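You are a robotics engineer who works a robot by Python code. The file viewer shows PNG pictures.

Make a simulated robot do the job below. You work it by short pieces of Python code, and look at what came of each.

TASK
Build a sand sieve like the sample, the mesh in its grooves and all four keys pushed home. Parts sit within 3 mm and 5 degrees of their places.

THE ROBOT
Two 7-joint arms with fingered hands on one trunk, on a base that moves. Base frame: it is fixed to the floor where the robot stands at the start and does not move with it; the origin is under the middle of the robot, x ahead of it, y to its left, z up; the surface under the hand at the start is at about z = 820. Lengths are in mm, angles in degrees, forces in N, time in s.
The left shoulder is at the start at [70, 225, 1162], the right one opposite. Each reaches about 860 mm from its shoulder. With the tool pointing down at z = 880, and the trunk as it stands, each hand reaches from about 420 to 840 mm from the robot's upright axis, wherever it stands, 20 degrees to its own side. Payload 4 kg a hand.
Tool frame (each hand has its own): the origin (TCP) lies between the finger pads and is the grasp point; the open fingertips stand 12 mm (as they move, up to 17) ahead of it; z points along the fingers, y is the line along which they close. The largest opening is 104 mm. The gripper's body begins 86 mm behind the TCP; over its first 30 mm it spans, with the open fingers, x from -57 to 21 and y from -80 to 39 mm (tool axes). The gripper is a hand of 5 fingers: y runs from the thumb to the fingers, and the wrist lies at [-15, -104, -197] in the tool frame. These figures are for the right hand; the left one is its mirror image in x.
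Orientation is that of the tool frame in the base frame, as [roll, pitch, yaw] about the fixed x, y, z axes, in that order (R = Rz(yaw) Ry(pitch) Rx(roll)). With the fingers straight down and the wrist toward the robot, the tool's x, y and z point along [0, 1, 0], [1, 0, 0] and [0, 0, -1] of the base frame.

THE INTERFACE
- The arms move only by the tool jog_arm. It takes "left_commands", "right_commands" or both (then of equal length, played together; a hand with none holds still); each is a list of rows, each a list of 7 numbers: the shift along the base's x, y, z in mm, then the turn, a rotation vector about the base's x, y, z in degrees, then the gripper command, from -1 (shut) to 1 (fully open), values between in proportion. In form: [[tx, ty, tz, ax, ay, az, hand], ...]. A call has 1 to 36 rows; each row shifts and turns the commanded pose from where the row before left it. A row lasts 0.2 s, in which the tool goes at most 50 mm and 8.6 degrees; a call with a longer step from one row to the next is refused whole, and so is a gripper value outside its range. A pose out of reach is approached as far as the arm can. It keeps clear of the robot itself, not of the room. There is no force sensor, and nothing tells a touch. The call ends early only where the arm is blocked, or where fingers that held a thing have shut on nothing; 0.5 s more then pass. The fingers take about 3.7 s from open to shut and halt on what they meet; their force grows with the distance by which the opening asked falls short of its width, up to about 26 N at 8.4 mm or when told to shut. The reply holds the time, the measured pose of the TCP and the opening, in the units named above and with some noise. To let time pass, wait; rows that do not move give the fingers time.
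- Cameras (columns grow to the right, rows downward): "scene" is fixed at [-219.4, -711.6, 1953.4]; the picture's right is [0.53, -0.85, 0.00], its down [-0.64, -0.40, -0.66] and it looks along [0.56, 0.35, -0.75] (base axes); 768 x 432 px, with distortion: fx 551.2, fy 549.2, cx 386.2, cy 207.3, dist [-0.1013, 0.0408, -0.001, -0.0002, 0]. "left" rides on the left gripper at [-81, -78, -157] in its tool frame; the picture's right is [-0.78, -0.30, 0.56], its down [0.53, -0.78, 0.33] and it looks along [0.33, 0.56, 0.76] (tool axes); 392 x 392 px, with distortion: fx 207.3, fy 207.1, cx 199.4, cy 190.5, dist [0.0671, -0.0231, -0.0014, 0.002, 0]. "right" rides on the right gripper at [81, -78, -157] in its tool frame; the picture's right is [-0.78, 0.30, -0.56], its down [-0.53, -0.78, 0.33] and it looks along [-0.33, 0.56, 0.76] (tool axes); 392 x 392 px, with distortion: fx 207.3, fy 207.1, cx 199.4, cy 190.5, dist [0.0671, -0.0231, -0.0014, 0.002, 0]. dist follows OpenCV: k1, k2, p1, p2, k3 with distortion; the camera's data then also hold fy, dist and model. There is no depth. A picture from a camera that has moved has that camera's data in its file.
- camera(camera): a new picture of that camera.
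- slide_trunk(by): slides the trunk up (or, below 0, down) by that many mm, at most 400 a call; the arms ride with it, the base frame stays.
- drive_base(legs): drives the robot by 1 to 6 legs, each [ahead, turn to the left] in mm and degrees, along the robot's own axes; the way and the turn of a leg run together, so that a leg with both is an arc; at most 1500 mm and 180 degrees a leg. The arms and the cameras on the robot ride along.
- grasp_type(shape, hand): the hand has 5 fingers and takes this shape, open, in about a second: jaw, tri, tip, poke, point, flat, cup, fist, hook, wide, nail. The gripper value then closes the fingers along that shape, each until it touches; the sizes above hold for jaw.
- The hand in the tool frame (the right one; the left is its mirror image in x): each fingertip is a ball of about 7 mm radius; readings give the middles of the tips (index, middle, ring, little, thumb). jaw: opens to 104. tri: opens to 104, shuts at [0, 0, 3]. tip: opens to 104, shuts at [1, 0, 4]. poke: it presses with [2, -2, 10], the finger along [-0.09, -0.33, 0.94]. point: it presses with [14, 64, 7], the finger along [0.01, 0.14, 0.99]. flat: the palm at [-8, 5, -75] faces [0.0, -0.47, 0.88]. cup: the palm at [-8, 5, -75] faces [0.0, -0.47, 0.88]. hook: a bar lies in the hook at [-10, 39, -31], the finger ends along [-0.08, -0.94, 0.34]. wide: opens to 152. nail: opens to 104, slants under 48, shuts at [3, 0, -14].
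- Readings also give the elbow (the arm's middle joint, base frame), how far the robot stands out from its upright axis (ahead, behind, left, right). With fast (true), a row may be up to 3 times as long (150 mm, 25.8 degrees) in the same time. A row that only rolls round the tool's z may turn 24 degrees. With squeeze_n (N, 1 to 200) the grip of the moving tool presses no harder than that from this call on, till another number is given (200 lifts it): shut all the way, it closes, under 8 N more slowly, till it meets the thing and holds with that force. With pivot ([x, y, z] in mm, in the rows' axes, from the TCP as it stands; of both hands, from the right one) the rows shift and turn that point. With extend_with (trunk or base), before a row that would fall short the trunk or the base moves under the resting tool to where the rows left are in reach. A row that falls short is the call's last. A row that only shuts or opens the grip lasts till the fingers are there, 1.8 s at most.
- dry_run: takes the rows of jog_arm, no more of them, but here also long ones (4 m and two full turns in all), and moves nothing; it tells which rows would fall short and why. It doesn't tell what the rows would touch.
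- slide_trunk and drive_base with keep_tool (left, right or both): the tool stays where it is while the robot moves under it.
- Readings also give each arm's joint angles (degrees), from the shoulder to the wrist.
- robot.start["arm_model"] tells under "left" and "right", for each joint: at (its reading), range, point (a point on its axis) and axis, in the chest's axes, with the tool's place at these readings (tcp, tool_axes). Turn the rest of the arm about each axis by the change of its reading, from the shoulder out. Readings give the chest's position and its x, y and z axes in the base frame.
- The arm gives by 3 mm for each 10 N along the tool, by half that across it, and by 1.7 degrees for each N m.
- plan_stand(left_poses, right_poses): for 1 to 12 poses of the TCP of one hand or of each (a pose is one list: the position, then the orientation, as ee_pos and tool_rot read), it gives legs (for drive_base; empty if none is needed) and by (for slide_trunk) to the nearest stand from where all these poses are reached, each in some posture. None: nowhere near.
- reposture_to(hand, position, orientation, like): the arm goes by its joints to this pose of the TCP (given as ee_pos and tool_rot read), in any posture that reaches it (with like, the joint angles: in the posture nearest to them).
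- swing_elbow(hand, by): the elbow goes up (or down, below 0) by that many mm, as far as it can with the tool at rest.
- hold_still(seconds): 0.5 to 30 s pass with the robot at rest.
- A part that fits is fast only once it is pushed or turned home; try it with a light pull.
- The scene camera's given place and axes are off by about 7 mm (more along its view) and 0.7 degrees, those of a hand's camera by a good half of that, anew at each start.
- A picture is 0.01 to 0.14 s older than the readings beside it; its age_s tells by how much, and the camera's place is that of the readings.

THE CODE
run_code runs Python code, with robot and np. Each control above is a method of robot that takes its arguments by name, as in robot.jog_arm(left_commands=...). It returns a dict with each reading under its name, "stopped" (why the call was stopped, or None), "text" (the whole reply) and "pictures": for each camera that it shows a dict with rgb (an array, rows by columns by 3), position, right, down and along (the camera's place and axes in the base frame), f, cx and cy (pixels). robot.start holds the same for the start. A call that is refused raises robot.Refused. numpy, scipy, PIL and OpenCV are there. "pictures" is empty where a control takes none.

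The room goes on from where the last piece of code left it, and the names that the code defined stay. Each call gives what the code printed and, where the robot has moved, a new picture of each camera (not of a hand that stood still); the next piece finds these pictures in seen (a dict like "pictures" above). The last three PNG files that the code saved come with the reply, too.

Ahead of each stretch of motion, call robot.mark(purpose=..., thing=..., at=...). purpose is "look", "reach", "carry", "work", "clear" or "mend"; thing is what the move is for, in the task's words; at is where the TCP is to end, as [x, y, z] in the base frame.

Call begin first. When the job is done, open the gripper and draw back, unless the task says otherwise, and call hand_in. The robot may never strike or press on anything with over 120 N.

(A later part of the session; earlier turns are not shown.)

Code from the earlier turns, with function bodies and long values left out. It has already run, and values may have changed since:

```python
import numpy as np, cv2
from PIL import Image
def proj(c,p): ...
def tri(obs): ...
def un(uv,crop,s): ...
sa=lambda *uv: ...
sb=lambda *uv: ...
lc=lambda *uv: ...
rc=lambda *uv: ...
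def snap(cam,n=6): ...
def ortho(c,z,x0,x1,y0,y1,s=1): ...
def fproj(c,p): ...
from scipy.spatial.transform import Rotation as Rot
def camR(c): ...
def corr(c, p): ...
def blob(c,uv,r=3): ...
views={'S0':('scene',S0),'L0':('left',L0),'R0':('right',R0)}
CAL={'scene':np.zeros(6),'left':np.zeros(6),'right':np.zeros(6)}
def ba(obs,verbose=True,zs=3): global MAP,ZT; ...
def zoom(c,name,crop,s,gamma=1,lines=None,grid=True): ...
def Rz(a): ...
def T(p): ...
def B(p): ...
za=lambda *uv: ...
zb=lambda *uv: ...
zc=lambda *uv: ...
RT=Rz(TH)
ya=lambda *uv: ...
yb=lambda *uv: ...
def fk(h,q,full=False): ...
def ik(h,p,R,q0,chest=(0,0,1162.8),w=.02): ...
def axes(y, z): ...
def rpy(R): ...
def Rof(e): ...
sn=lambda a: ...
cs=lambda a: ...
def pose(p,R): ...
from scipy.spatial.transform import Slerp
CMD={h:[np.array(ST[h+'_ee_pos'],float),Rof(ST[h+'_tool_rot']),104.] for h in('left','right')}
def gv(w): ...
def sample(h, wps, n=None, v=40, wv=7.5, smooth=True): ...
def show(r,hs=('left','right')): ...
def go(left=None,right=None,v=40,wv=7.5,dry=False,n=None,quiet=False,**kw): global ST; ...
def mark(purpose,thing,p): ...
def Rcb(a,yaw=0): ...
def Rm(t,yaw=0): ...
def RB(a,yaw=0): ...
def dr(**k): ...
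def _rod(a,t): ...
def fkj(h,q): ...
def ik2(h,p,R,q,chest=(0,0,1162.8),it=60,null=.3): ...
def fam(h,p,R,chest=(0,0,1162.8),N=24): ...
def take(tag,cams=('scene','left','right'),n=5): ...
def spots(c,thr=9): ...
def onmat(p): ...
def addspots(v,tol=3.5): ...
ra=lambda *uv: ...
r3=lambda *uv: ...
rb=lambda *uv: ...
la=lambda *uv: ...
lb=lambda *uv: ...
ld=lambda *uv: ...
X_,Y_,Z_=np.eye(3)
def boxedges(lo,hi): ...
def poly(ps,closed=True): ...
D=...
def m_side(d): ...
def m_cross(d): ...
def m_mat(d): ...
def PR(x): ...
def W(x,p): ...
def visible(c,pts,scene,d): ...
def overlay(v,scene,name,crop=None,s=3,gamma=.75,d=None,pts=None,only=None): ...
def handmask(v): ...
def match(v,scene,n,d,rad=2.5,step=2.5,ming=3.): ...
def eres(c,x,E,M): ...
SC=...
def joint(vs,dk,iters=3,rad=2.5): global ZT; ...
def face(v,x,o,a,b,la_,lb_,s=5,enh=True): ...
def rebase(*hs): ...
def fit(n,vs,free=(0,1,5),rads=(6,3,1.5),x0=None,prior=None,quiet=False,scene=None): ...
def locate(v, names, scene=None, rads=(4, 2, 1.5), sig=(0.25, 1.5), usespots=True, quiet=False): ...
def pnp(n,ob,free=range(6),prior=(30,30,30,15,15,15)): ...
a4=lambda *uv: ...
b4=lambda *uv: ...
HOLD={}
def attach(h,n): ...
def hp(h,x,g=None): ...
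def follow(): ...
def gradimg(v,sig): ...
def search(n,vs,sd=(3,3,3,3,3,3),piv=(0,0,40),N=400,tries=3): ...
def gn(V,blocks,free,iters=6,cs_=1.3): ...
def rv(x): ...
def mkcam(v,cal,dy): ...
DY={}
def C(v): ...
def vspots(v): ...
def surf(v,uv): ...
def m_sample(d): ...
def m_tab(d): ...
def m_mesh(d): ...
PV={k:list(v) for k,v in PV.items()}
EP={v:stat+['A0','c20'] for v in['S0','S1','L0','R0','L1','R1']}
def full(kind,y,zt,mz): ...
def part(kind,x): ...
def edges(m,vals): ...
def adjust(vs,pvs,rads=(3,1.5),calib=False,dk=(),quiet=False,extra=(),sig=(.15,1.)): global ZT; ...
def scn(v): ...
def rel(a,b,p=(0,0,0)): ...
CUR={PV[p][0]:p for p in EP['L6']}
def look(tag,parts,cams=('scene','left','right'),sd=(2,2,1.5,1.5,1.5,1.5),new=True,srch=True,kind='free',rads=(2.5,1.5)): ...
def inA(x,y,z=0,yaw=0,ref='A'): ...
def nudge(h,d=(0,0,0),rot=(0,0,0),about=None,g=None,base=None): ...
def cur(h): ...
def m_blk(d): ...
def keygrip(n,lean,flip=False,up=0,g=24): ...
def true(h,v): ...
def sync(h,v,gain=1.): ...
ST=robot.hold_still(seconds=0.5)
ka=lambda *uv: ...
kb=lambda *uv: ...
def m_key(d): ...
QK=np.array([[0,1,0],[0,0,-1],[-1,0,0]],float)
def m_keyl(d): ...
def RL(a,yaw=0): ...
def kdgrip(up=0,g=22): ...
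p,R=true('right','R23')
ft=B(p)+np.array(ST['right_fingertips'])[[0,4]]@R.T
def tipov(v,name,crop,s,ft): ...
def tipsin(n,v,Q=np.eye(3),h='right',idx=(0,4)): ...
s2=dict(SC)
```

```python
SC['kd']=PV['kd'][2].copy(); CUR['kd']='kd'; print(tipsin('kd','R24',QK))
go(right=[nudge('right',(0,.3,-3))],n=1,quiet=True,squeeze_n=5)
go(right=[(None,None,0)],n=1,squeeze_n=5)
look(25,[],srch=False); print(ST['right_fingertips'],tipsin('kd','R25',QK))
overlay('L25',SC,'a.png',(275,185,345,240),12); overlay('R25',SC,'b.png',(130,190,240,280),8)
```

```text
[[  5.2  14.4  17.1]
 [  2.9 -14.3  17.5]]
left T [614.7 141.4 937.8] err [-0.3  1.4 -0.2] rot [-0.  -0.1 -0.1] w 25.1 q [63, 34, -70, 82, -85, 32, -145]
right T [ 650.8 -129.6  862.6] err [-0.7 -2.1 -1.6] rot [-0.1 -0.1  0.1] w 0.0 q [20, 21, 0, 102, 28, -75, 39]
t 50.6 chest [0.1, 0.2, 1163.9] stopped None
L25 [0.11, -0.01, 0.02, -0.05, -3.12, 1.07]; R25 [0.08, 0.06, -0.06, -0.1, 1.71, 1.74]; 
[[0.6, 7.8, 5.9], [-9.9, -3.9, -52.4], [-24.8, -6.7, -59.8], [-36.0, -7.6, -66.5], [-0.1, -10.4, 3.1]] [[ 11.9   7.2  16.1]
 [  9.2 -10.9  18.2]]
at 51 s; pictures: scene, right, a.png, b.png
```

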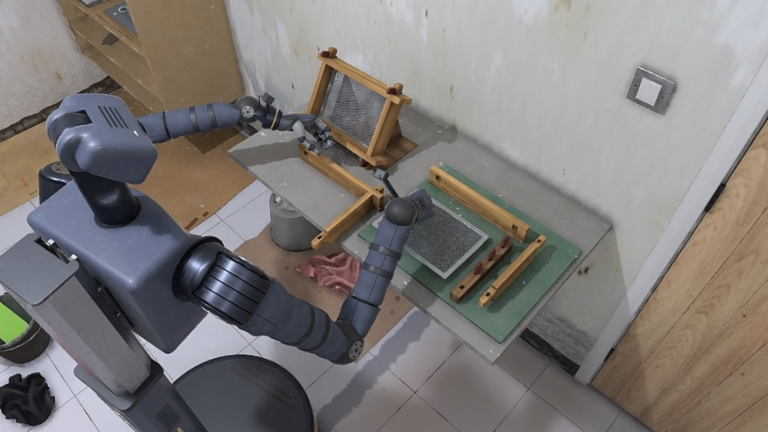

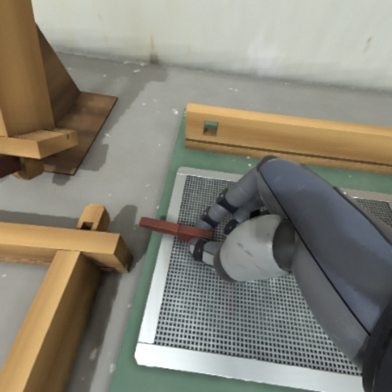

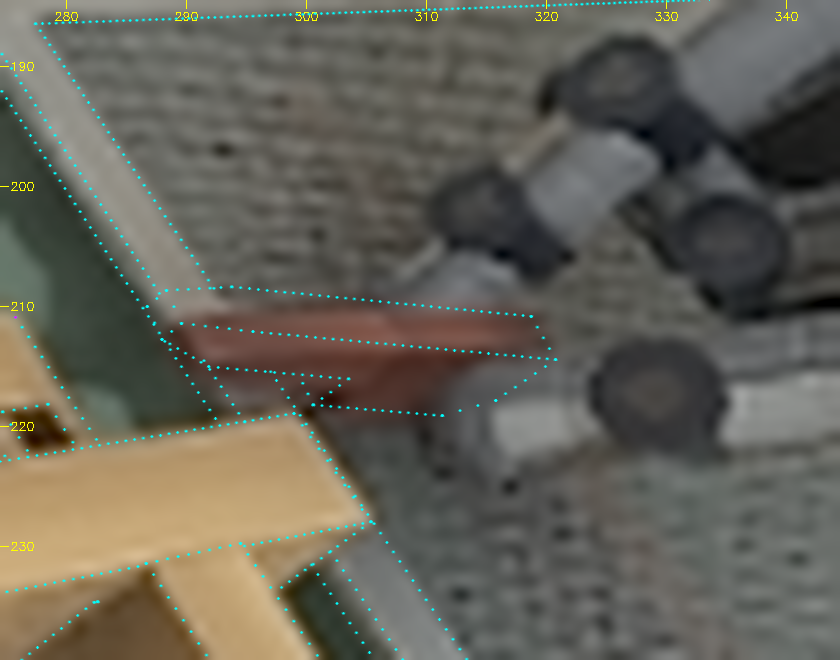

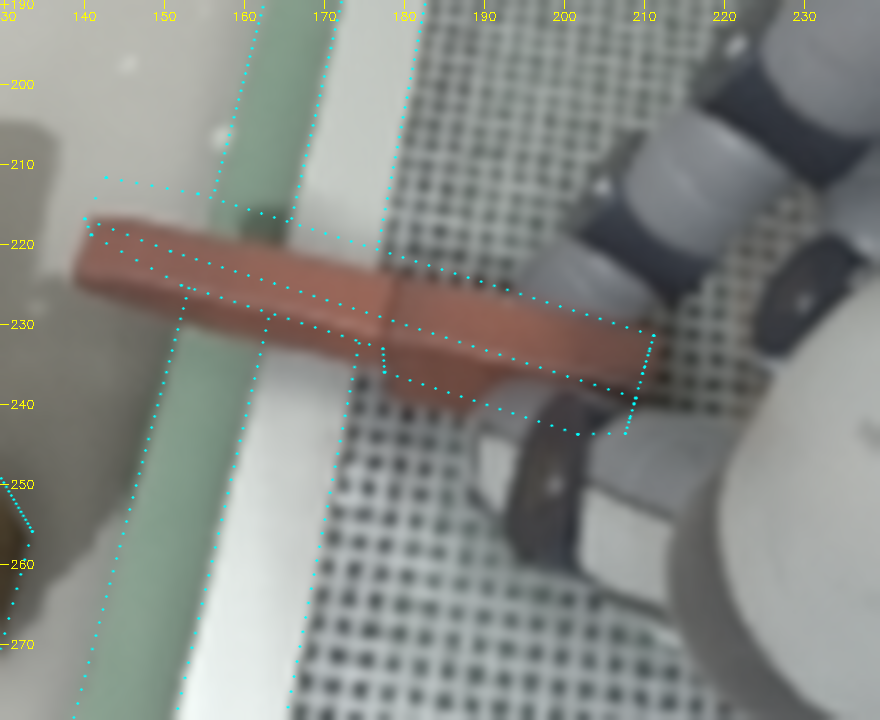

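```python
SC['kd']=SC['kd']+[-2.7,0,0,0,3,4]; fit('kd',['R25','L25'],free=range(6),rads=(2,1.5),prior=[2,1,.5,1,4,4])
x=SC.pop('kd'); CUR.pop('kd'); p,R=true('right','R25'); Rt=RT.T@R
HOLD['right']=('k1',Rt.T@(x[:3]-p),Rt.T@PR(x)@QK); sync('right','R25',.5)
def hole(n,side,h,back=102.3):
    c=SC[n]; p=c[:3]+PR(c)@[side*back,0,49.7]; return np.array([p[0],p[1],p[2]+h,0,0,c[5]+(0 if side>0 else 180)])
w0=nudge('right',(0,0,32)); wt=hp('right',hole('c2',1,54))
Rmid=Slerp([0,1],Rot.from_matrix([w0[1],wt[1]]))(.7).as_matrix()
WR=[([648,-85,945],Rmid,None),wt]
r=go(right=[w0]+WR,dry=True,v=20,wv=6.5)
if 'every row' in r['text']:
    mark('carry','first key',wt[0]); go(right=[w0],v=8); print(ST['right_fingertips'])
    if not ST['stopped']:
        go(right=WR,v=20,wv=6.5); print(ST['right_fingertips'])
        look(26,['A','c2'],srch=False)
        overlay('L26',SC,'a.png',(255,160,345,245),10); overlay('R26',SC,'b.png',(110,180,240,280),8)
```

```text
kd [650.88, -108.44, 874.82, -0.18, -0.92, -5.06] sd [0.7, 0.9, 1.57, 0.98, 1.23, 0.53] {'R25': (55, 0.13), 'L25': (14, 0.29)}
21 every row is in reach
right fingertips at the last pose, as now bent (base frame): [[633.0, -160.0, 944.0], [587.0, -168.0, 980.0], [587.0, -172.0, 998.0], [588.0, -175.0, 1010.0], [628.0, -178.0, 944.0]]
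left T [614.7 141.5 937.8] err [-0.3  1.5 -0.2] rot [-0.  -0.1 -0.1] w 25.1 q [63, 34, -70, 82, -85, 32, -145]
right T [ 653.6 -129.   895.4] err [ 2.5 -1.3 -0.8] rot [-0.1 -0.1  0.1] w 0.0 q [23, 22, 0, 104, 29, -79, 40]
t 51.8 chest [0.1, 0.2, 1163.9] stopped None
[[0.6, 7.8, 5.9], [-8.4, -2.5, -56.6], [-25.2, -5.1, -63.9], [-36.0, -5.3, -69.1], [-0.2, -9.8, 4.3]]
left T [614.8 141.5 937.8] err [-0.2  1.5 -0.2] rot [-0.  -0.1 -0.1] w 25.1 q [63, 34, -70, 82, -85, 32, -145]
right T [649.8 -31.7 946.8] err [ 2.1 -0.5 -0.2] rot [0.2 0.2 0.1] w 0.0 q [36, 45, -40, 111, 40, -38, -46]
t 56.3 chest [0.2, 0.2, 1163.9] stopped None
[[0.6, 7.8, 5.9], [-8.4, -2.5, -56.6], [-25.2, -5.1, -63.9], [-36.0, -5.3, -69.1], [0.0, -9.6, 3.2]]
L26 [0.06, -0.02, -0.01, 0.12, -2.85, 0.86]; R26 [-0.02, -0.05, -0.06, 1.11, 1.07, -0.16]; 
A_26 [624.11, 94.99, 824.74, 0.07, 0.06, 1.3] sd [0.16, 0.12, 0.18, 0.06, 0.15, 0.05] [('S26', 46, 0.13), ('L26', 75, 0.14), ('R26', 202, 0.12)]
c2_26 [534.74, -36.8, 824.35, -0.17, 0.03, 2.27] sd [0.2, 0.18, 0.14, 0.15, 0.07, 0.07] [('S26', 37, 0.1), ('L26', 134, 0.07), ('R26', 67, 0.18)]
at 56 s; pictures: scene, right, a.png, b.png
```

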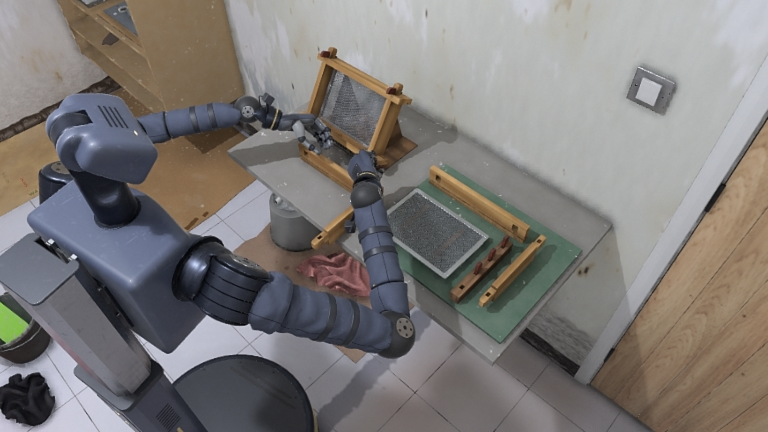

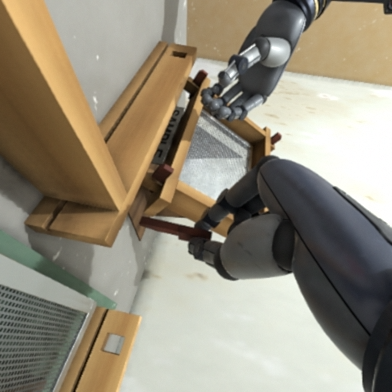

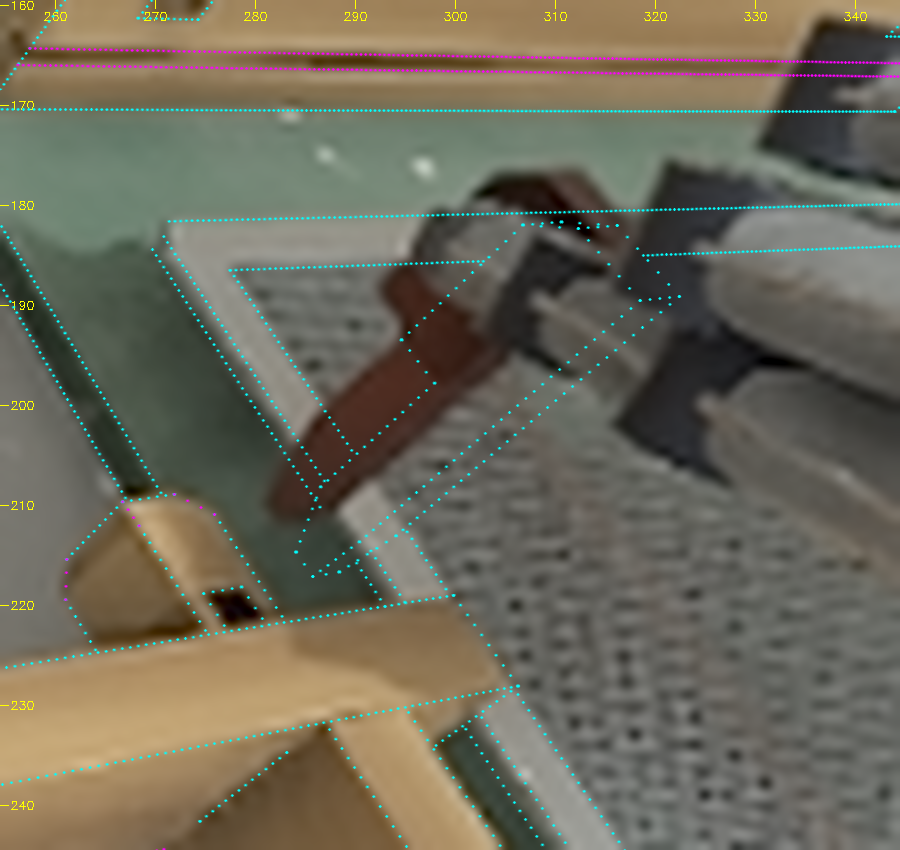

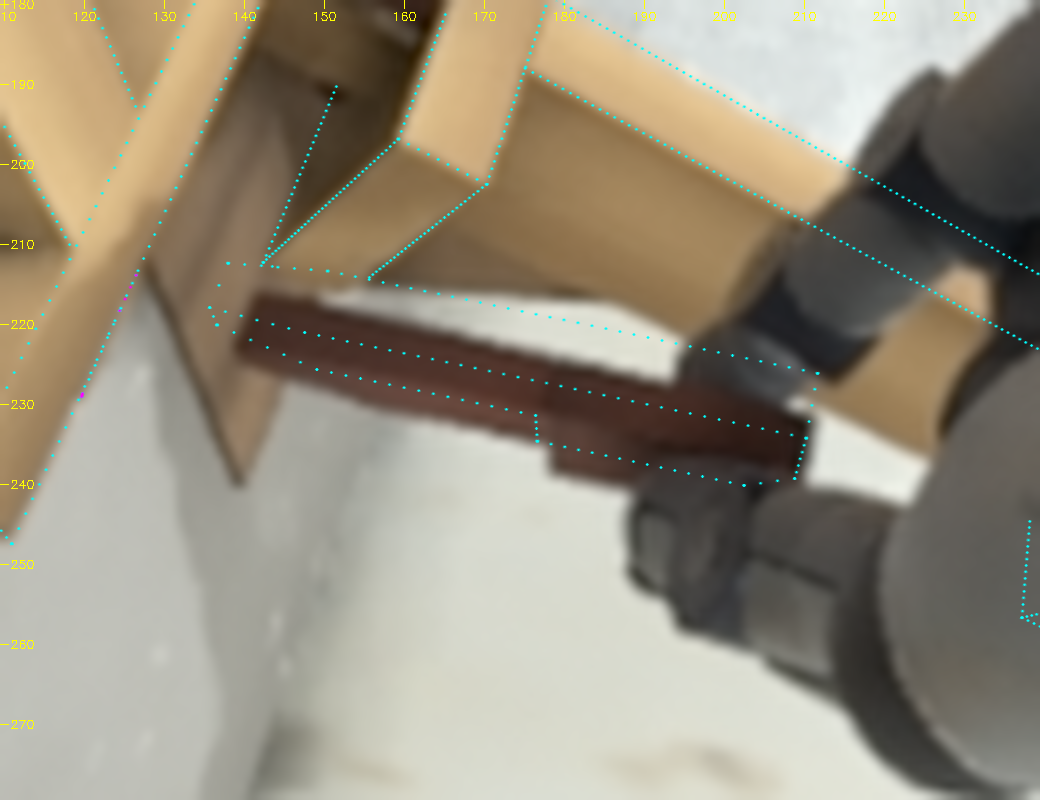

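```python
def keymask(v):
    c=views[v][1]; handmask(v); f=c['rgbf']; red=((f[...,0]>1.35*f[...,1])&(f[...,0]-f[...,1]>18)&(f[...,1]-f[...,2]<.22*f[...,0])).astype(np.uint8); return red
SC['k1']=SC['k1']+[7,0,0,0,0,0]
search('k1',['L26','R26'],sd=(2,1.5,1.5,2,2,2),piv=(0,0,0))
PV['k1_26']=['k1','free',SC['k1']]; CUR['k1']='k1_26'
for v in('L26','R26','S26'): EP[v]=list(CUR.values())
adjust(['L26','R26','S26'],['k1_26','A_26','c2_26'],(2,1.5)); SC.update(scn('L26'))
print(rel('c2','k1',(3.1,0,-36)),rel('c2','k1'),tipsin('k1','R26'))
overlay('L26',SC,'a.png',(265,165,335,235),12,only=['k1','c2']); overlay('R26',SC,'b.png',(120,195,230,265),9,only=['k1','A'])
```

```text
search k1 [645.5, -34.6, 928.9, 1.7, 0.5, 10.7] 68.8
L26 [0.06, -0.02, -0.0, 0.13, -2.86, 0.86]; R26 [-0.02, -0.06, -0.06, 1.06, 1.08, -0.16]; 
k1_26 [646.06, -32.84, 928.92, 0.96, 1.86, 1.96] sd [0.32, 0.19, 0.33, 0.53, 1.09, 1.0] [('L26', 9, 0.14), ('R26', 49, 0.2)]
A_26 [624.12, 95.02, 824.72, 0.07, 0.06, 1.3] sd [0.16, 0.12, 0.17, 0.06, 0.15, 0.05] [('L26', 75, 0.13), ('R26', 202, 0.12), ('S26', 47, 0.14)]
c2_26 [534.81, -36.78, 824.36, -0.15, 0.01, 2.26] sd [0.2, 0.18, 0.14, 0.15, 0.07, 0.07] [('L26', 133, 0.07), ('R26', 70, 0.2), ('S26', 37, 0.1)]
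(array([113.2,  -0. ,  68.5]), array([ 1.1,  1.8, -0.3])) (array([111.3,  -0.7, 104.6]), array([ 1.1,  1.8, -0.3])) [[ 9.2 10.4 15.1]
 [ 7.  -7.1 15.4]]
at 56 s; pictures: a.png, b.png
```

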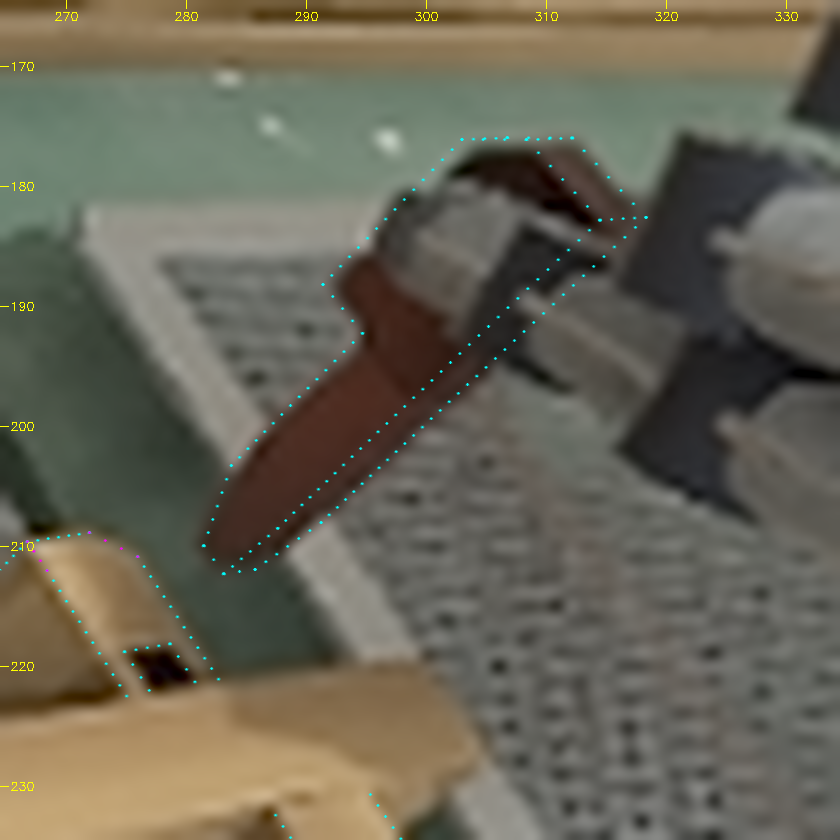

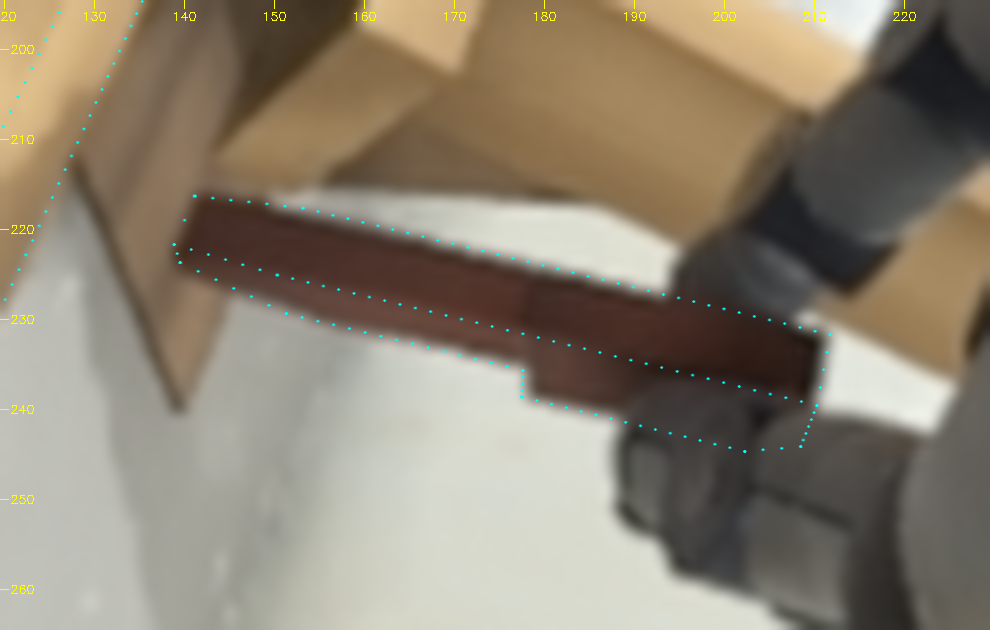

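```python
SC['k1'][4]=1.2; attach('right','k1'); KH=views['R26'][1]['kh']=(SC['k1'].copy(),true('right','R26'))
def keyat(v,n='k1',h='right'):
    x,(p0,R0)=KH; p,R=true(h,v); Q=RT.T@R@R0.T@RT; SC[n]=np.r_[p+Q@(x[:3]-p0),rpy(Q@PR(x))]
go(right=[hp('right',hole('c2',1,50,103)),hp('right',hole('c2',1,39,102.8))],n=4)
look(27,['A','c2'],srch=False); keyat('R27'); print(rel('c2','k1',(3.1,0,-36)),rel('A','c2',(131,0,39)))
overlay('L27',SC,'a.png',(255,175,325,245),12,only=['k1','c2']); overlay('R27',SC,'b.png',(120,195,230,265),9,only=['k1','A'])
```

```text
left T [614.7 141.4 937.8] err [-0.3  1.4 -0.2] rot [-0.  -0.1 -0.1] w 25.1 q [63, 34, -70, 82, -85, 32, -145]
right T [639.5 -31.8 929.4] err [ 0.7 -1.1 -1.7] rot [-0.1  0.3 -0.4] w 0.0 q [32, 45, -40, 112, 35, -38, -45]
t 57.5 chest [0.1, 0.2, 1163.9] stopped None
L27 [0.1, -0.02, -0.01, -0.03, -3.05, 1.02]; R27 [-0.12, 0.04, -0.01, 0.09, 0.39, 0.84]; 
A_27 [624.18, 94.99, 824.61, 0.02, 0.09, 1.3] sd [0.16, 0.11, 0.16, 0.05, 0.16, 0.05] [('S27', 47, 0.09), ('L27', 80, 0.13), ('R27', 183, 0.09)]
c2_27 [534.72, -36.68, 824.4, -0.14, 0.08, 2.25] sd [0.21, 0.16, 0.15, 0.13, 0.07, 0.07] [('S27', 32, 0.15), ('L27', 134, 0.08), ('R27', 79, 0.15)]
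(array([103.2,  -1.7,  52.2]), array([-0.3,  0.2, -0.5])) (array([  38.6, -127.3,   38.7]), array([-0.2, -0. ,  0.9]))
at 57 s; pictures: scene, right, a.png, b.png
```

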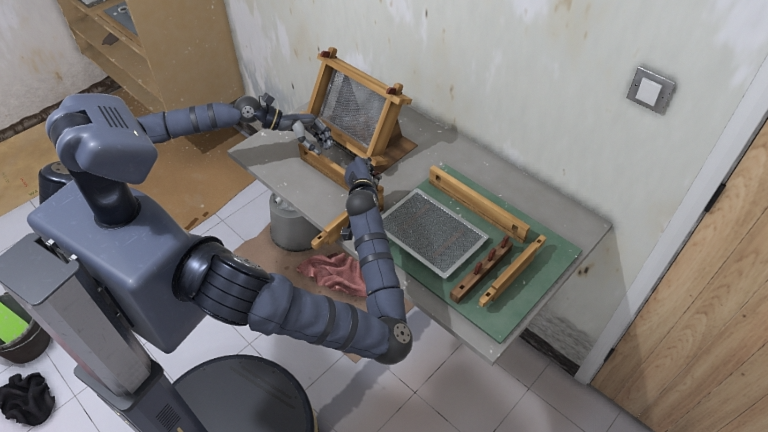

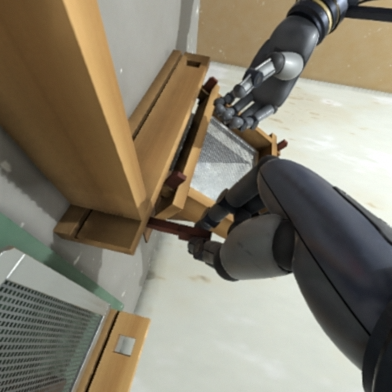

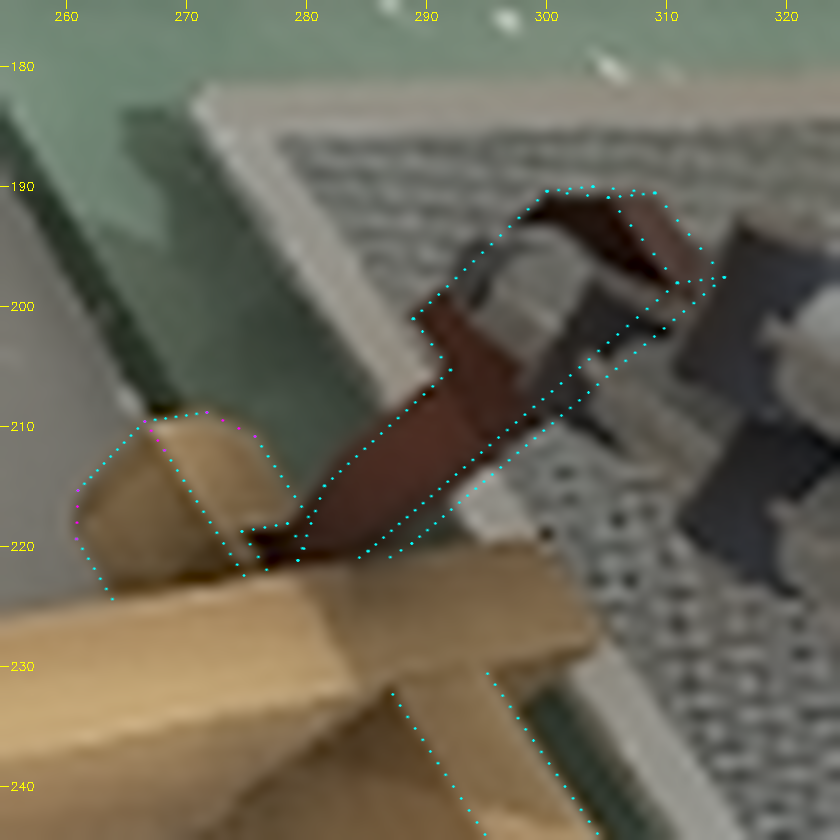

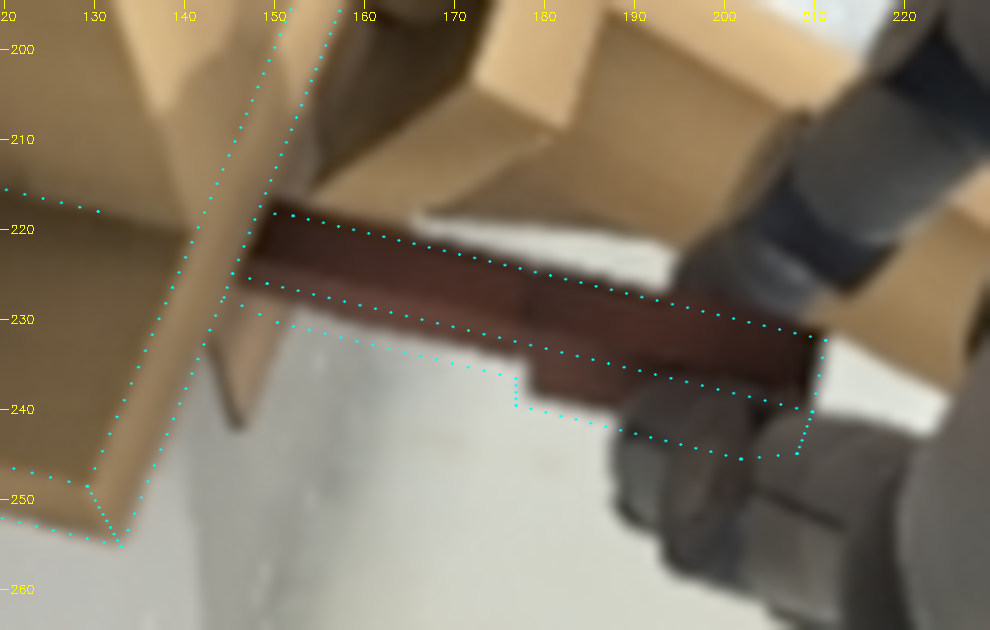

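```python
def fingermask(v,h='right'):
    vv=h[0].upper()+v[1:]; p,R=true(h,vv); ft=np.array(views[vv][1]['st'][h+'_fingertips']); c=C(v); m=np.zeros(c['rgb'].shape[:2],np.uint8)
    for i,dv in((0,[0,.55,-.83]),(4,[0,-.5,-.86])):
        for s in np.arange(0,60,2.):
            q=B(p)+R@(ft[i]+s*np.array(dv)); dist=(q-c['position'])@c['along']; uv=fproj(c,q)[0]
            if dist>20 and abs(uv).max()<3000: cv2.circle(m,(int(round(uv[0])),int(round(uv[1]))),int(c['f']*min(10,7+s/6)/dist+1.5),1,-1)
    return m>0
def fitkey(n,vs,prior=(3,3,3,2,2,3),h='right'):
    old={v:handmask(v) for v in vs}
    for v in vs: views[v][1]['hm']=fingermask(v,h)
    fit(n,vs,free=range(6),rads=(2,1.5,1.2),prior=prior)
    for v in vs: views[v][1]['hm']=old[v]
fitkey('k1',['L27','R27']); print(rel('c2','k1',(3.1,0,-36)),rel('A','k1',(3.1,0,-36)))
overlay('L27',SC,'a.png',(255,175,325,245),9,only=['k1','c2']); overlay('R27',SC,'b.png',(120,195,230,265),7,only=['k1','A'])
```

```text
k1 [635.38, -32.28, 912.61, 0.7, -0.63, 0.59] sd [0.28, 0.16, 0.33, 0.46, 0.82, 0.99] {'L27': (13, 0.12), 'R27': (48, 0.16)}
(array([104.2,   0.7,  52.4]), array([ 0.8, -0.7, -1.7])) (array([  11.7, -127.1,   52.1]), array([ 0.7, -0.7, -0.7]))
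at 57 s; pictures: a.png, b.png
```

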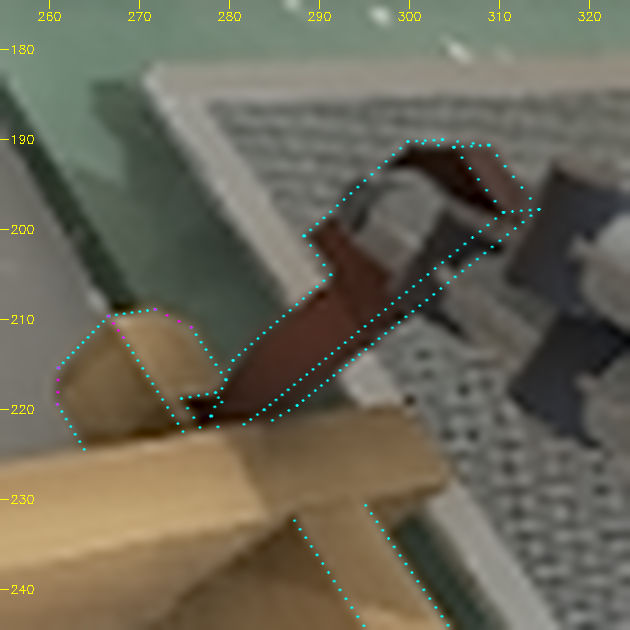

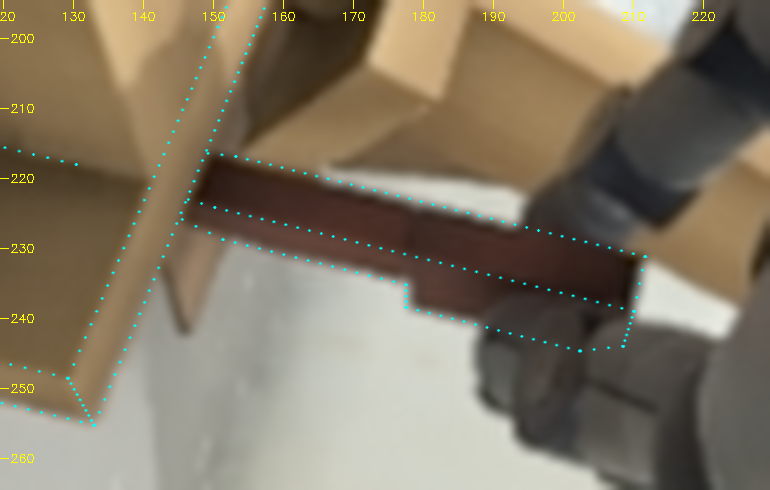

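```python
attach('right','k1')
mark('work','first key into the right tenon',T(CMD['right'][0])-[0,0,38])
go(right=[nudge('right',(.6,-.3,-10))],n=3)
look(28,['A','c2'],srch=False); fitkey('k1',['L28','R28']); print(rel('c2','k1',(3.1,0,-36)),ST['right_fingertips'])
overlay('L28',SC,'a.png',(255,175,325,245),9,only=['k1','c2']); overlay('R28',SC,'b.png',(120,195,230,265),7,only=['k1','A'])
```

```text
left T [614.9 141.4 937.5] err [-0.1  1.4 -0.5] rot [-0.   0.  -0.1] w 25.1 q [63, 34, -70, 82, -85, 32, -145]
right T [640.8 -30.4 921.2] err [1.5 0.5 0.1] rot [-0.1  0.3 -0.4] w 0.0 q [32, 45, -40, 111, 34, -36, -45]
t 58.4 chest [0.3, 0.1, 1163.8] stopped None
L28 [0.11, -0.07, 0.01, -0.39, -2.98, 1.31]; R28 [-0.04, -0.06, 0.16, 0.91, 2.27, 1.93]; 
A_28 [624.01, 94.59, 824.87, -0.03, 0.01, 1.31] sd [0.17, 0.11, 0.16, 0.06, 0.17, 0.05] [('S28', 50, 0.11), ('L28', 78, 0.12), ('R28', 171, 0.16)]
c2_28 [534.67, -36.62, 824.32, -0.09, 0.1, 2.22] sd [0.21, 0.16, 0.14, 0.14, 0.06, 0.08] [('S28', 31, 0.12), ('L28', 134, 0.06), ('R28', 75, 0.18)]
k1 [645.63, -32.47, 928.39, 0.32, 2.55, 2.23] sd [0.62, 0.42, 0.97, 1.04, 1.69, 2.6] {'L28': (13, 0.24), 'R28': (8, 0.21)}
(array([112.4,  -0.1,  68.2]), array([0.4, 2.5, 0. ])) [[0.6, 7.8, 5.9], [-8.4, -2.5, -56.6], [-25.0, -4.4, -63.2], [-35.4, -6.9, -69.4], [0.2, -10.1, 2.5]]
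at 58 s; pictures: scene, right, a.png, b.png
```

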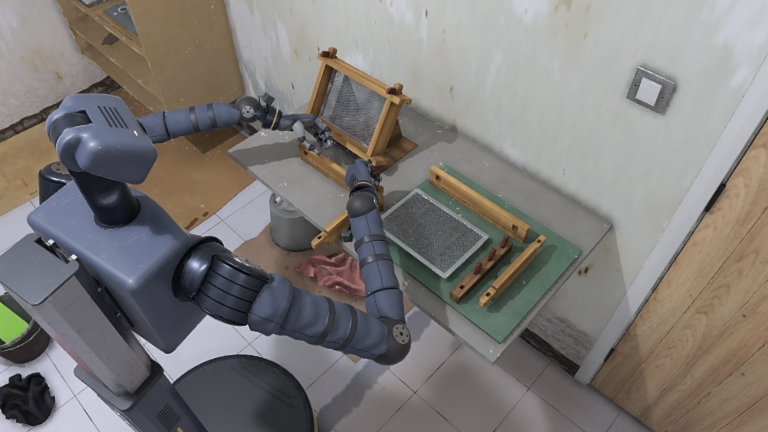

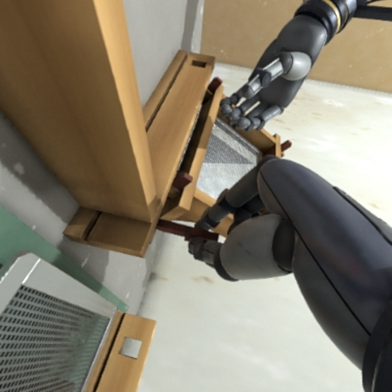

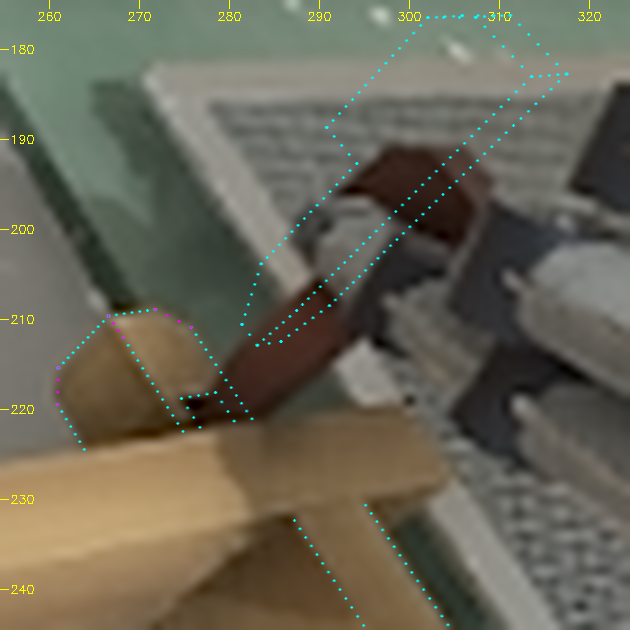

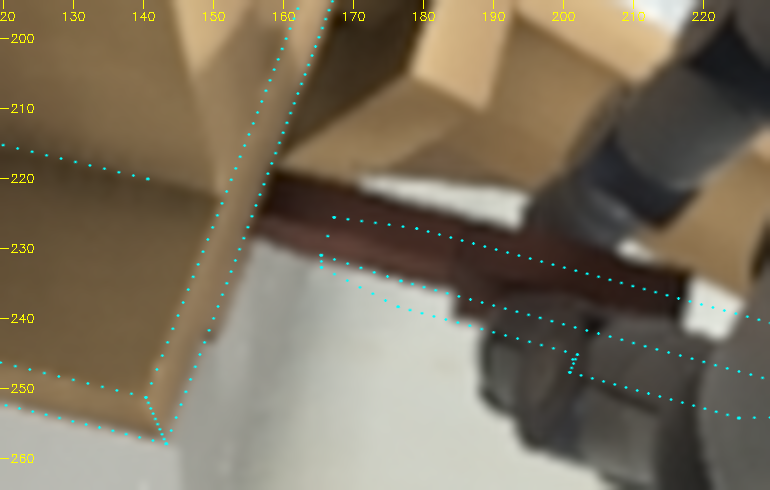

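```python
SC['k1']=np.array([637,-30,910.3,0,2,1.]); fitkey('k1',['L28','R28']); print(rel('c2','k1',(3.1,0,-36)),rel('c2','k1',(0,0,15))); PV[CUR['k1']][2]=SC['k1'].copy()
segs=[[7,8,9,10,11,12,13,14],[18,19,20,21,22],[23,24,25],[26,27,28]]
for sg in segs:
    q0=None
    for i in sg:
        v='R%d'%i; c=views[v][1]; q=np.array(c['st']['right_joint angles']); p,R=true('right',v); cm=c['cmd']['right']
        pf,Rf,J,_=fkj('right',q)
        print(v,'dq',(q-q0) if q0 is not None else q,'true-cmd',p-T(cm[0]),T(np.degrees(cv2.Rodrigues(R@cm[1].T)[0].ravel())).round(2).tolist(),'true-read',DY[v][3:],'read-fk',T(np.array(c['st']['right_ee_pos'])-pf-c['st']['chest position'])); q0=q
    print()
```

```text
k1 [636.98, -32.11, 909.66, 1.49, 0.26, 1.26] sd [0.31, 0.19, 0.49, 0.51, 0.89, 1.18] {'L28': (11, 0.12), 'R28': (41, 0.2)}
(array([105.3,   1.4,  49.5]), array([ 1.6,  0.2, -1. ])) (array([102.3,  -0. , 100.5]), array([ 1.6,  0.2, -1. ]))
R7 dq [ 17.5  33.4 -28.3 129.1  43.4 -79.3 -49.5] true-cmd [-1.4  4.   3.5] [0.17, 0.18, -0.08] true-read [-1.3  0.7  0.2] read-fk [-0.9  0.5 -1.1]
R8 dq [-1.7  0.   0.   0.9 -3.   1.4  1. ] true-cmd [0.7 1.1 1.8] [0.12, -0.09, 0.69] true-read [-0.2  1.7  1.6] read-fk [-0.9 -0.4 -0.4]
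R9 dq [-0.5  0.3  0.1  0.5 -0.6  0.5  0.1] true-cmd [ 1.3  0.9 -1.1] [0.18, -0.14, 0.15] true-read [-1.6  1.1 -0.6] read-fk [ 0.7 -1.1 -0.8]
R10 dq [ 1.9  0.2  0.7 -3.   2.1  0.7 -1.6] true-cmd [2.4 1.8 0.9] [0.22, -0.1, 0.13] true-read [-0.5  2.2  0.3] read-fk [ 0.8 -0.3 -0. ]
R11 dq [ 1.6 -0.8  0.7 -3.1  1.3  0.2 -2. ] true-cmd [-0.2  1.   0.5] [0.14, -0.05, -0.0] true-read [-0.6  0.6  0. ] read-fk [-0.4  1.6  0. ]
R12 dq [ 2.1 -0.5 -0.1 -3.2  1.2  0.5 -1.4] true-cmd [-0.9  1.4 -0.2] [0.14, 0.23, -0.08] true-read [-0.6  2.4 -0.4] read-fk [-0.5  0.  -0.7]
R13 dq [  5.8  12.2  20.9  -6.2  33.6 -15.2   0.5] true-cmd [0.3 0.9 0.3] [0.16, -0.35, 0.29] true-read [-0.8  1.3 -0.2] read-fk [-1.2  0.8 -1.5]
R14 dq [ -4.5  13.6  13.6 -37.   12.3  -9.1 -31.6] true-cmd [-1.2  0.9 -1.7] [0.5, -0.13, -0.04] true-read [-1.4  1.6 -0.6] read-fk [-1.1  0.8 -0.5]

R18 dq [ 51.8  25.8 -26.1  84.5  65.2 -89.6 -49.1] true-cmd [-0.3  1.2 -0.3] [-0.01, 0.13, 0.09] true-read [-0.2  1.4 -0.4] read-fk [-1.1  1.   0.5]
R19 dq [-30.1   8.3  -2.1  38.9 -15.3  11.3  13.7] true-cmd [-0.8  2.7 -3.9] [-0.18, 0.13, 0.19] true-read [-1.6  1.4 -0.8] read-fk [-0.1 -0.4 -1.3]
R20 dq [ 0.4  1.7  1.5 -1.7  3.8  1.1 -3.5] true-cmd [3.2 2.4 1.3] [0.17, -0.02, 0.09] true-read [0.2 2.  1.1] read-fk [1.  1.  0.2]
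R21 dq [ 0.8 -0.4 -0.3 -1.3  0.1  0.1 -0.5] true-cmd [-0.7  0.6  0.7] [0.19, -0.09, 0.28] true-read [-1.7  1.7  0.8] read-fk [ 0.2 -0.4  0.1]
R22 dq [ 0.   0.   0.   0.   0.   0.1 -0.1] true-cmd [-0.2  0.5  0.3] [0.19, -0.06, 0.19] true-read [-1.3  1.8  0.6] read-fk [ 0.  -0.7 -0.3]

R23 dq [ 22.6  21.6   0.1 103.6  28.6 -78.5  40.4] true-cmd [-0.5  0.6 -0.8] [0.12, 0.06, 0.1] true-read [-0.2  2.3  0.8] read-fk [-0.8 -0.6 -1.9]
R24 dq [-2.2 -0.5 -0.1 -1.5 -0.4  3.4 -1.2] true-cmd [-0.2 -0.3  2.5] [-0.11, -0.18, -0.04] true-read [0.2 1.2 2.7] read-fk [-0.  -0.8 -0.9]
R25 dq [-0.3 -0.1  0.  -0.2 -0.1  0.5 -0.1] true-cmd [-0.8 -0.4  0.2] [-0.03, -0.01, 0.05] true-read [-0.1  1.7  1.7] read-fk [-0.3 -1.1 -2.2]

R26 dq [ 35.8  45.4 -40.1 111.   39.5 -38.5 -45.9] true-cmd [ 3.2  0.6 -0.3] [0.19, 0.11, 0.06] true-read [ 1.1  1.1 -0.2] read-fk [ 0.1  0.  -1.9]
R27 dq [-3.3 -0.2  0.   1.3 -4.6  1.   0.9] true-cmd [ 0.8 -0.7 -0.8] [-0.22, 0.39, -0.41] true-read [0.1 0.4 0.8] read-fk [ 0.1 -0.2 -2.1]
R28 dq [-0.7 -0.4 -0.4 -1.  -0.6  1.2 -0.3] true-cmd [2.4 2.8 2.1] [-0.13, 0.29, -0.23] true-read [0.9 2.3 1.9] read-fk [ 0.3  0.4 -0.5]
at 58 s; pictures: none, as the robot has not moved
```

```python
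MNT={}
for h in('left','right'):
    vs=[v for v in views if v[0]==h[0].upper() and 'st' in views[v][1]]; Rs=[];ts=[]
    for v in vs:
        c=views[v][1]; R=Rof(c['st'][h+'_tool_rot']); Rs.append(camR(c)@R); ts.append((c['position']-c['st'][h+'_ee_pos'])@R)
    MNT[h]=(Rot.from_matrix(Rs).mean().as_matrix(),np.mean(ts,0)); print(h,np.mean(ts,0),np.std(ts,0).round(2).tolist())
def true(h,v):
    c=C(v); R=camR(c).T@rv(CAL[h][:3]).T@MNT[h][0]; return T(c['position']-R@(MNT[h][1]+MNT[h][0].T@CAL[h][3:])),R
for sg in segs:
    for i in sg:
        v='R%d'%i; c=views[v][1]; q=np.array(c['st']['right_joint angles']); p,R=true('right',v); cm=c['cmd']['right']; pf,Rf,J,_=fkj('right',q)
        print(v,'true-cmd',p-T(cm[0]),T(np.degrees(cv2.Rodrigues(R@cm[1].T)[0].ravel())).round(2).tolist(),'true-read',p-T(c['st']['right_ee_pos']),'true-fk',p-T(pf+c['st']['chest position']),'cam',T(C(v)['position']))
    print()
print(rel('c2','k1',(3.1,0,-36)),tipsin('k1','R28'))
overlay('L28',SC,'a.png',(255,175,325,245),9,only=['k1','c2']); overlay('R28',SC,'b.png',(120,195,230,265),9,only=['k1','A','c2'])
```

```text
left [ -81.9  -77.8 -157.1] [0.6, 0.6, 1.11]
right [  81.2  -78.9 -157.8] [1.02, 1.2, 0.95]
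R7 true-cmd [-0.3  3.5  3.4] [0.15, 0.2, 0.02] true-read [-0.2  0.2  0.1] true-fk [-1.1  0.7 -1. ] cam [ 327.4 -111.2  957.9]
R8 true-cmd [0.9 1.3 0.4] [0.09, 0.01, 0.64] true-read [-0.1  1.9  0.2] true-fk [-0.9  1.5 -0.2] cam [ 323.4 -108.9  952.4]
R9 true-cmd [ 1.6  1.8 -0. ] [0.15, -0.09, 0.05] true-read [-1.2  2.   0.5] true-fk [-0.5  1.  -0.2] cam [ 321.7 -109.5  951. ]
R10 true-cmd [ 1.3  1.  -0.1] [0.16, 0.02, -0.02] true-read [-1.7  1.3 -0.7] true-fk [-0.9  1.  -0.7] cam [ 339.4 -112.9  951.5]
R11 true-cmd [ 0.5  0.  -0.6] [0.18, -0.02, -0.07] true-read [ 0.  -0.4 -1.1] true-fk [-0.4  1.2 -1.1] cam [ 356.5 -113.4  950.6]
R12 true-cmd [-0.5  0.  -0.4] [0.16, 0.11, -0.11] true-read [-0.2  1.1 -0.6] true-fk [-0.7  1.1 -1.3] cam [ 372.6 -112.7  950.8]
R13 true-cmd [0.9 0.1 0.6] [0.21, -0.41, 0.3] true-read [-0.2  0.6  0.1] true-fk [-1.4  1.4 -1.4] cam [ 407.1 -233.8 1072.5]
R14 true-cmd [-0.4  0.3 -1.5] [0.48, -0.06, -0.03] true-read [-0.6  0.9 -0.4] true-fk [-1.6  1.8 -1. ] cam [ 457.3 -464.8 1057. ]

R18 true-cmd [-0.2  0.6 -0.3] [0.1, 0.08, 0.21] true-read [-0.2  0.8 -0.4] true-fk [-1.3  1.8  0.1] cam [ 523.6 -103.7 1083.5]
R19 true-cmd [ 0.1  3.3 -1.7] [-0.14, 0.12, 0.07] true-read [-0.7  2.   1.4] true-fk [-0.8  1.7  0.1] cam [347.1 -91.7 979.3]
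R20 true-cmd [ 1.3  0.6 -0.7] [0.18, -0.1, 0.14] true-read [-1.7  0.2 -0.9] true-fk [-0.7  1.1 -0.7] cam [ 358.8 -107.2  979.4]
R21 true-cmd [-0.5  0.8 -0.8] [0.18, -0.11, 0.13] true-read [-1.5  1.9 -0.7] true-fk [-1.3  1.5 -0.6] cam [ 364.1 -105.5  978.6]
R22 true-cmd [ 0.1  0.6 -1.1] [0.17, -0.1, 0.11] true-read [-1.   1.9 -0.8] true-fk [-1.   1.2 -1.1] cam [ 364.7 -105.6  978.3]

R23 true-cmd [ 2.8 -0.3  0.1] [0.07, -0.0, 0.11] true-read [3.1 1.5 1.7] true-fk [ 2.2  0.9 -0.2] cam [ 577.2 -122.9 1067.8]
R24 true-cmd [ 1.5 -0.1  3.1] [-0.06, -0.07, 0.01] true-read [1.9 1.4 3.2] true-fk [1.9 0.6 2.4] cam [ 576.1 -122.5 1047.1]
R25 true-cmd [ 1.4 -0.5  2.1] [-0.06, 0.01, -0.01] true-read [2.1 1.6 3.6] true-fk [1.8 0.5 1.4] cam [ 576.3 -122.6 1043.2]

R26 true-cmd [2.9 0.5 0.7] [0.12, 0.2, -0.08] true-read [0.8 1.  0.8] true-fk [ 0.9  1.  -1.1] cam [ 475.4 -111.5  950.2]
R27 true-cmd [1.6 0.6 0.6] [-0.11, 0.34, -0.34] true-read [0.8 1.7 2.2] true-fk [0.9 1.5 0.1] cam [ 465.1 -111.   932.5]
R28 true-cmd [2.9 1.3 1.8] [-0.14, 0.29, -0.24] true-read [1.4 0.8 1.7] true-fk [1.7 1.2 1.2] cam [ 467.2 -110.9  923.6]

(array([105.3,   1.4,  49.5]), array([ 1.6,  0.2, -1. ])) [[10.  10.7 10.2]
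 [ 7.3 -7.3 11.2]]
at 58 s; pictures: a.png, b.png
```

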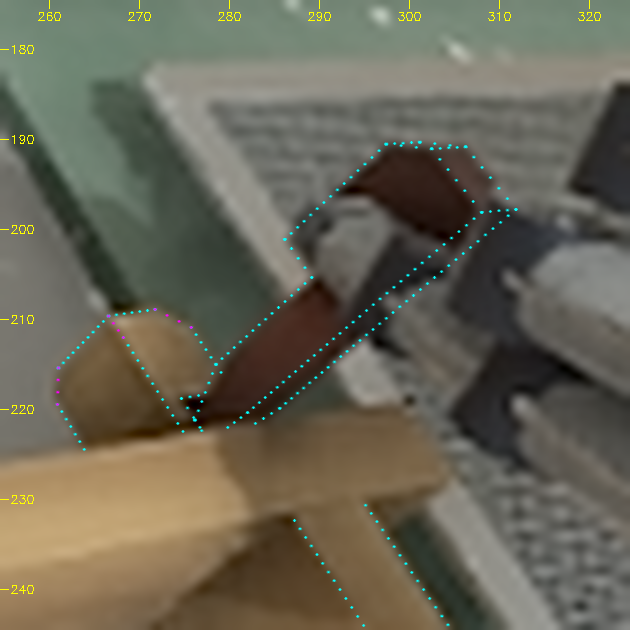

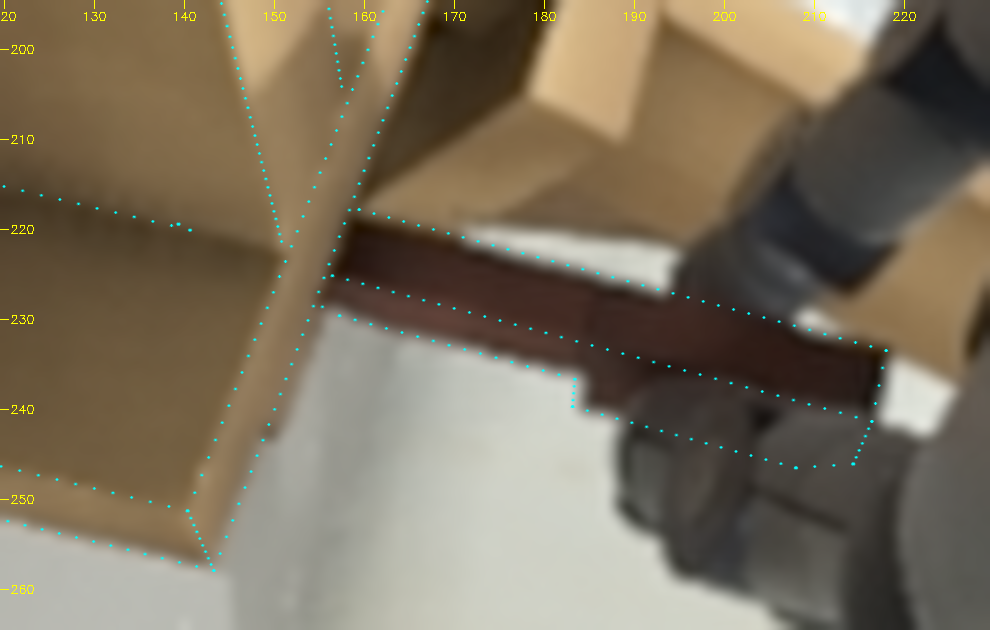

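```python
D['kt']=7.2
w1=nudge('right',(0,0,2.5)); w2=nudge('right',(-.4,-.6,0),(-1.1,0,0),base=w1); w3=nudge('right',(0,0,-7.5),base=w2)
go(right=[w1,w2,w3],n=6)
def lookkey(tag,n,guess,cams=('scene','left','right'),parts=('A','c2'),kv=None,prior=(3,3,3,2,2,3)):
    CUR.pop(n,None); look(tag,list(parts),cams=cams,srch=False); SC[n]=np.array(guess,float)
    fitkey(n,kv or ['L%d'%tag,'R%d'%tag],prior); PV[n+'_%d'%tag]=[n,'free',SC[n].copy()]; CUR[n]=n+'_%d'%tag
lookkey(29,'k1',SC['k1']+[-.4,-.8,-4,-1,0,0]); print(rel('c2','k1',(3.1,0,-36)),tipsin('k1','R29'))
overlay('L29',SC,'a.png',(255,175,325,245),9,only=['k1','c2']); overlay('R29',SC,'b.png',(120,195,230,265),9,only=['k1','A','c2'])
```

```text
left T [614.7 141.4 937.7] err [-0.3  1.4 -0.3] rot [-0.  -0.1 -0. ] w 25.1 q [63, 34, -70, 82, -85, 32, -145]
right T [640.  -32.8 915.4] err [ 1.1 -1.2 -0.7] rot [ 0.1  0.2 -0.4] w 0.0 q [31, 45, -41, 111, 34, -36, -46]
t 60.0 chest [0.0, 0.1, 1163.8] stopped None
L29 [0.09, -0.03, -0.01, -0.04, -2.77, 1.01]; R29 [0.04, -0.13, -0.04, 0.3, 0.81, 2.1]; 
A_29 [624.13, 95.15, 824.55, 0.06, 0.05, 1.3] sd [0.17, 0.11, 0.15, 0.06, 0.18, 0.05] [('S29', 52, 0.1), ('L29', 81, 0.14), ('R29', 156, 0.16)]
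c2_29 [534.52, -36.61, 824.17, 0.01, 0.01, 2.15] sd [0.2, 0.14, 0.13, 0.13, 0.06, 0.08] [('S29', 30, 0.06), ('L29', 133, 0.07), ('R29', 82, 0.12)]
k1 [636.16, -34.09, 905.46, -0.47, 0.81, 0.61] sd [0.33, 0.18, 0.58, 0.57, 1.07, 1.34] {'L29': (7, 0.07), 'R29': (38, 0.12)}
(array([104.2,  -1.7,  45.3]), array([-0.5,  0.8, -1.5])) [[ 8.8 10.5  8.8]
 [ 6.3 -7.5  9.5]]
at 60 s; pictures: scene, right, a.png, b.png
```

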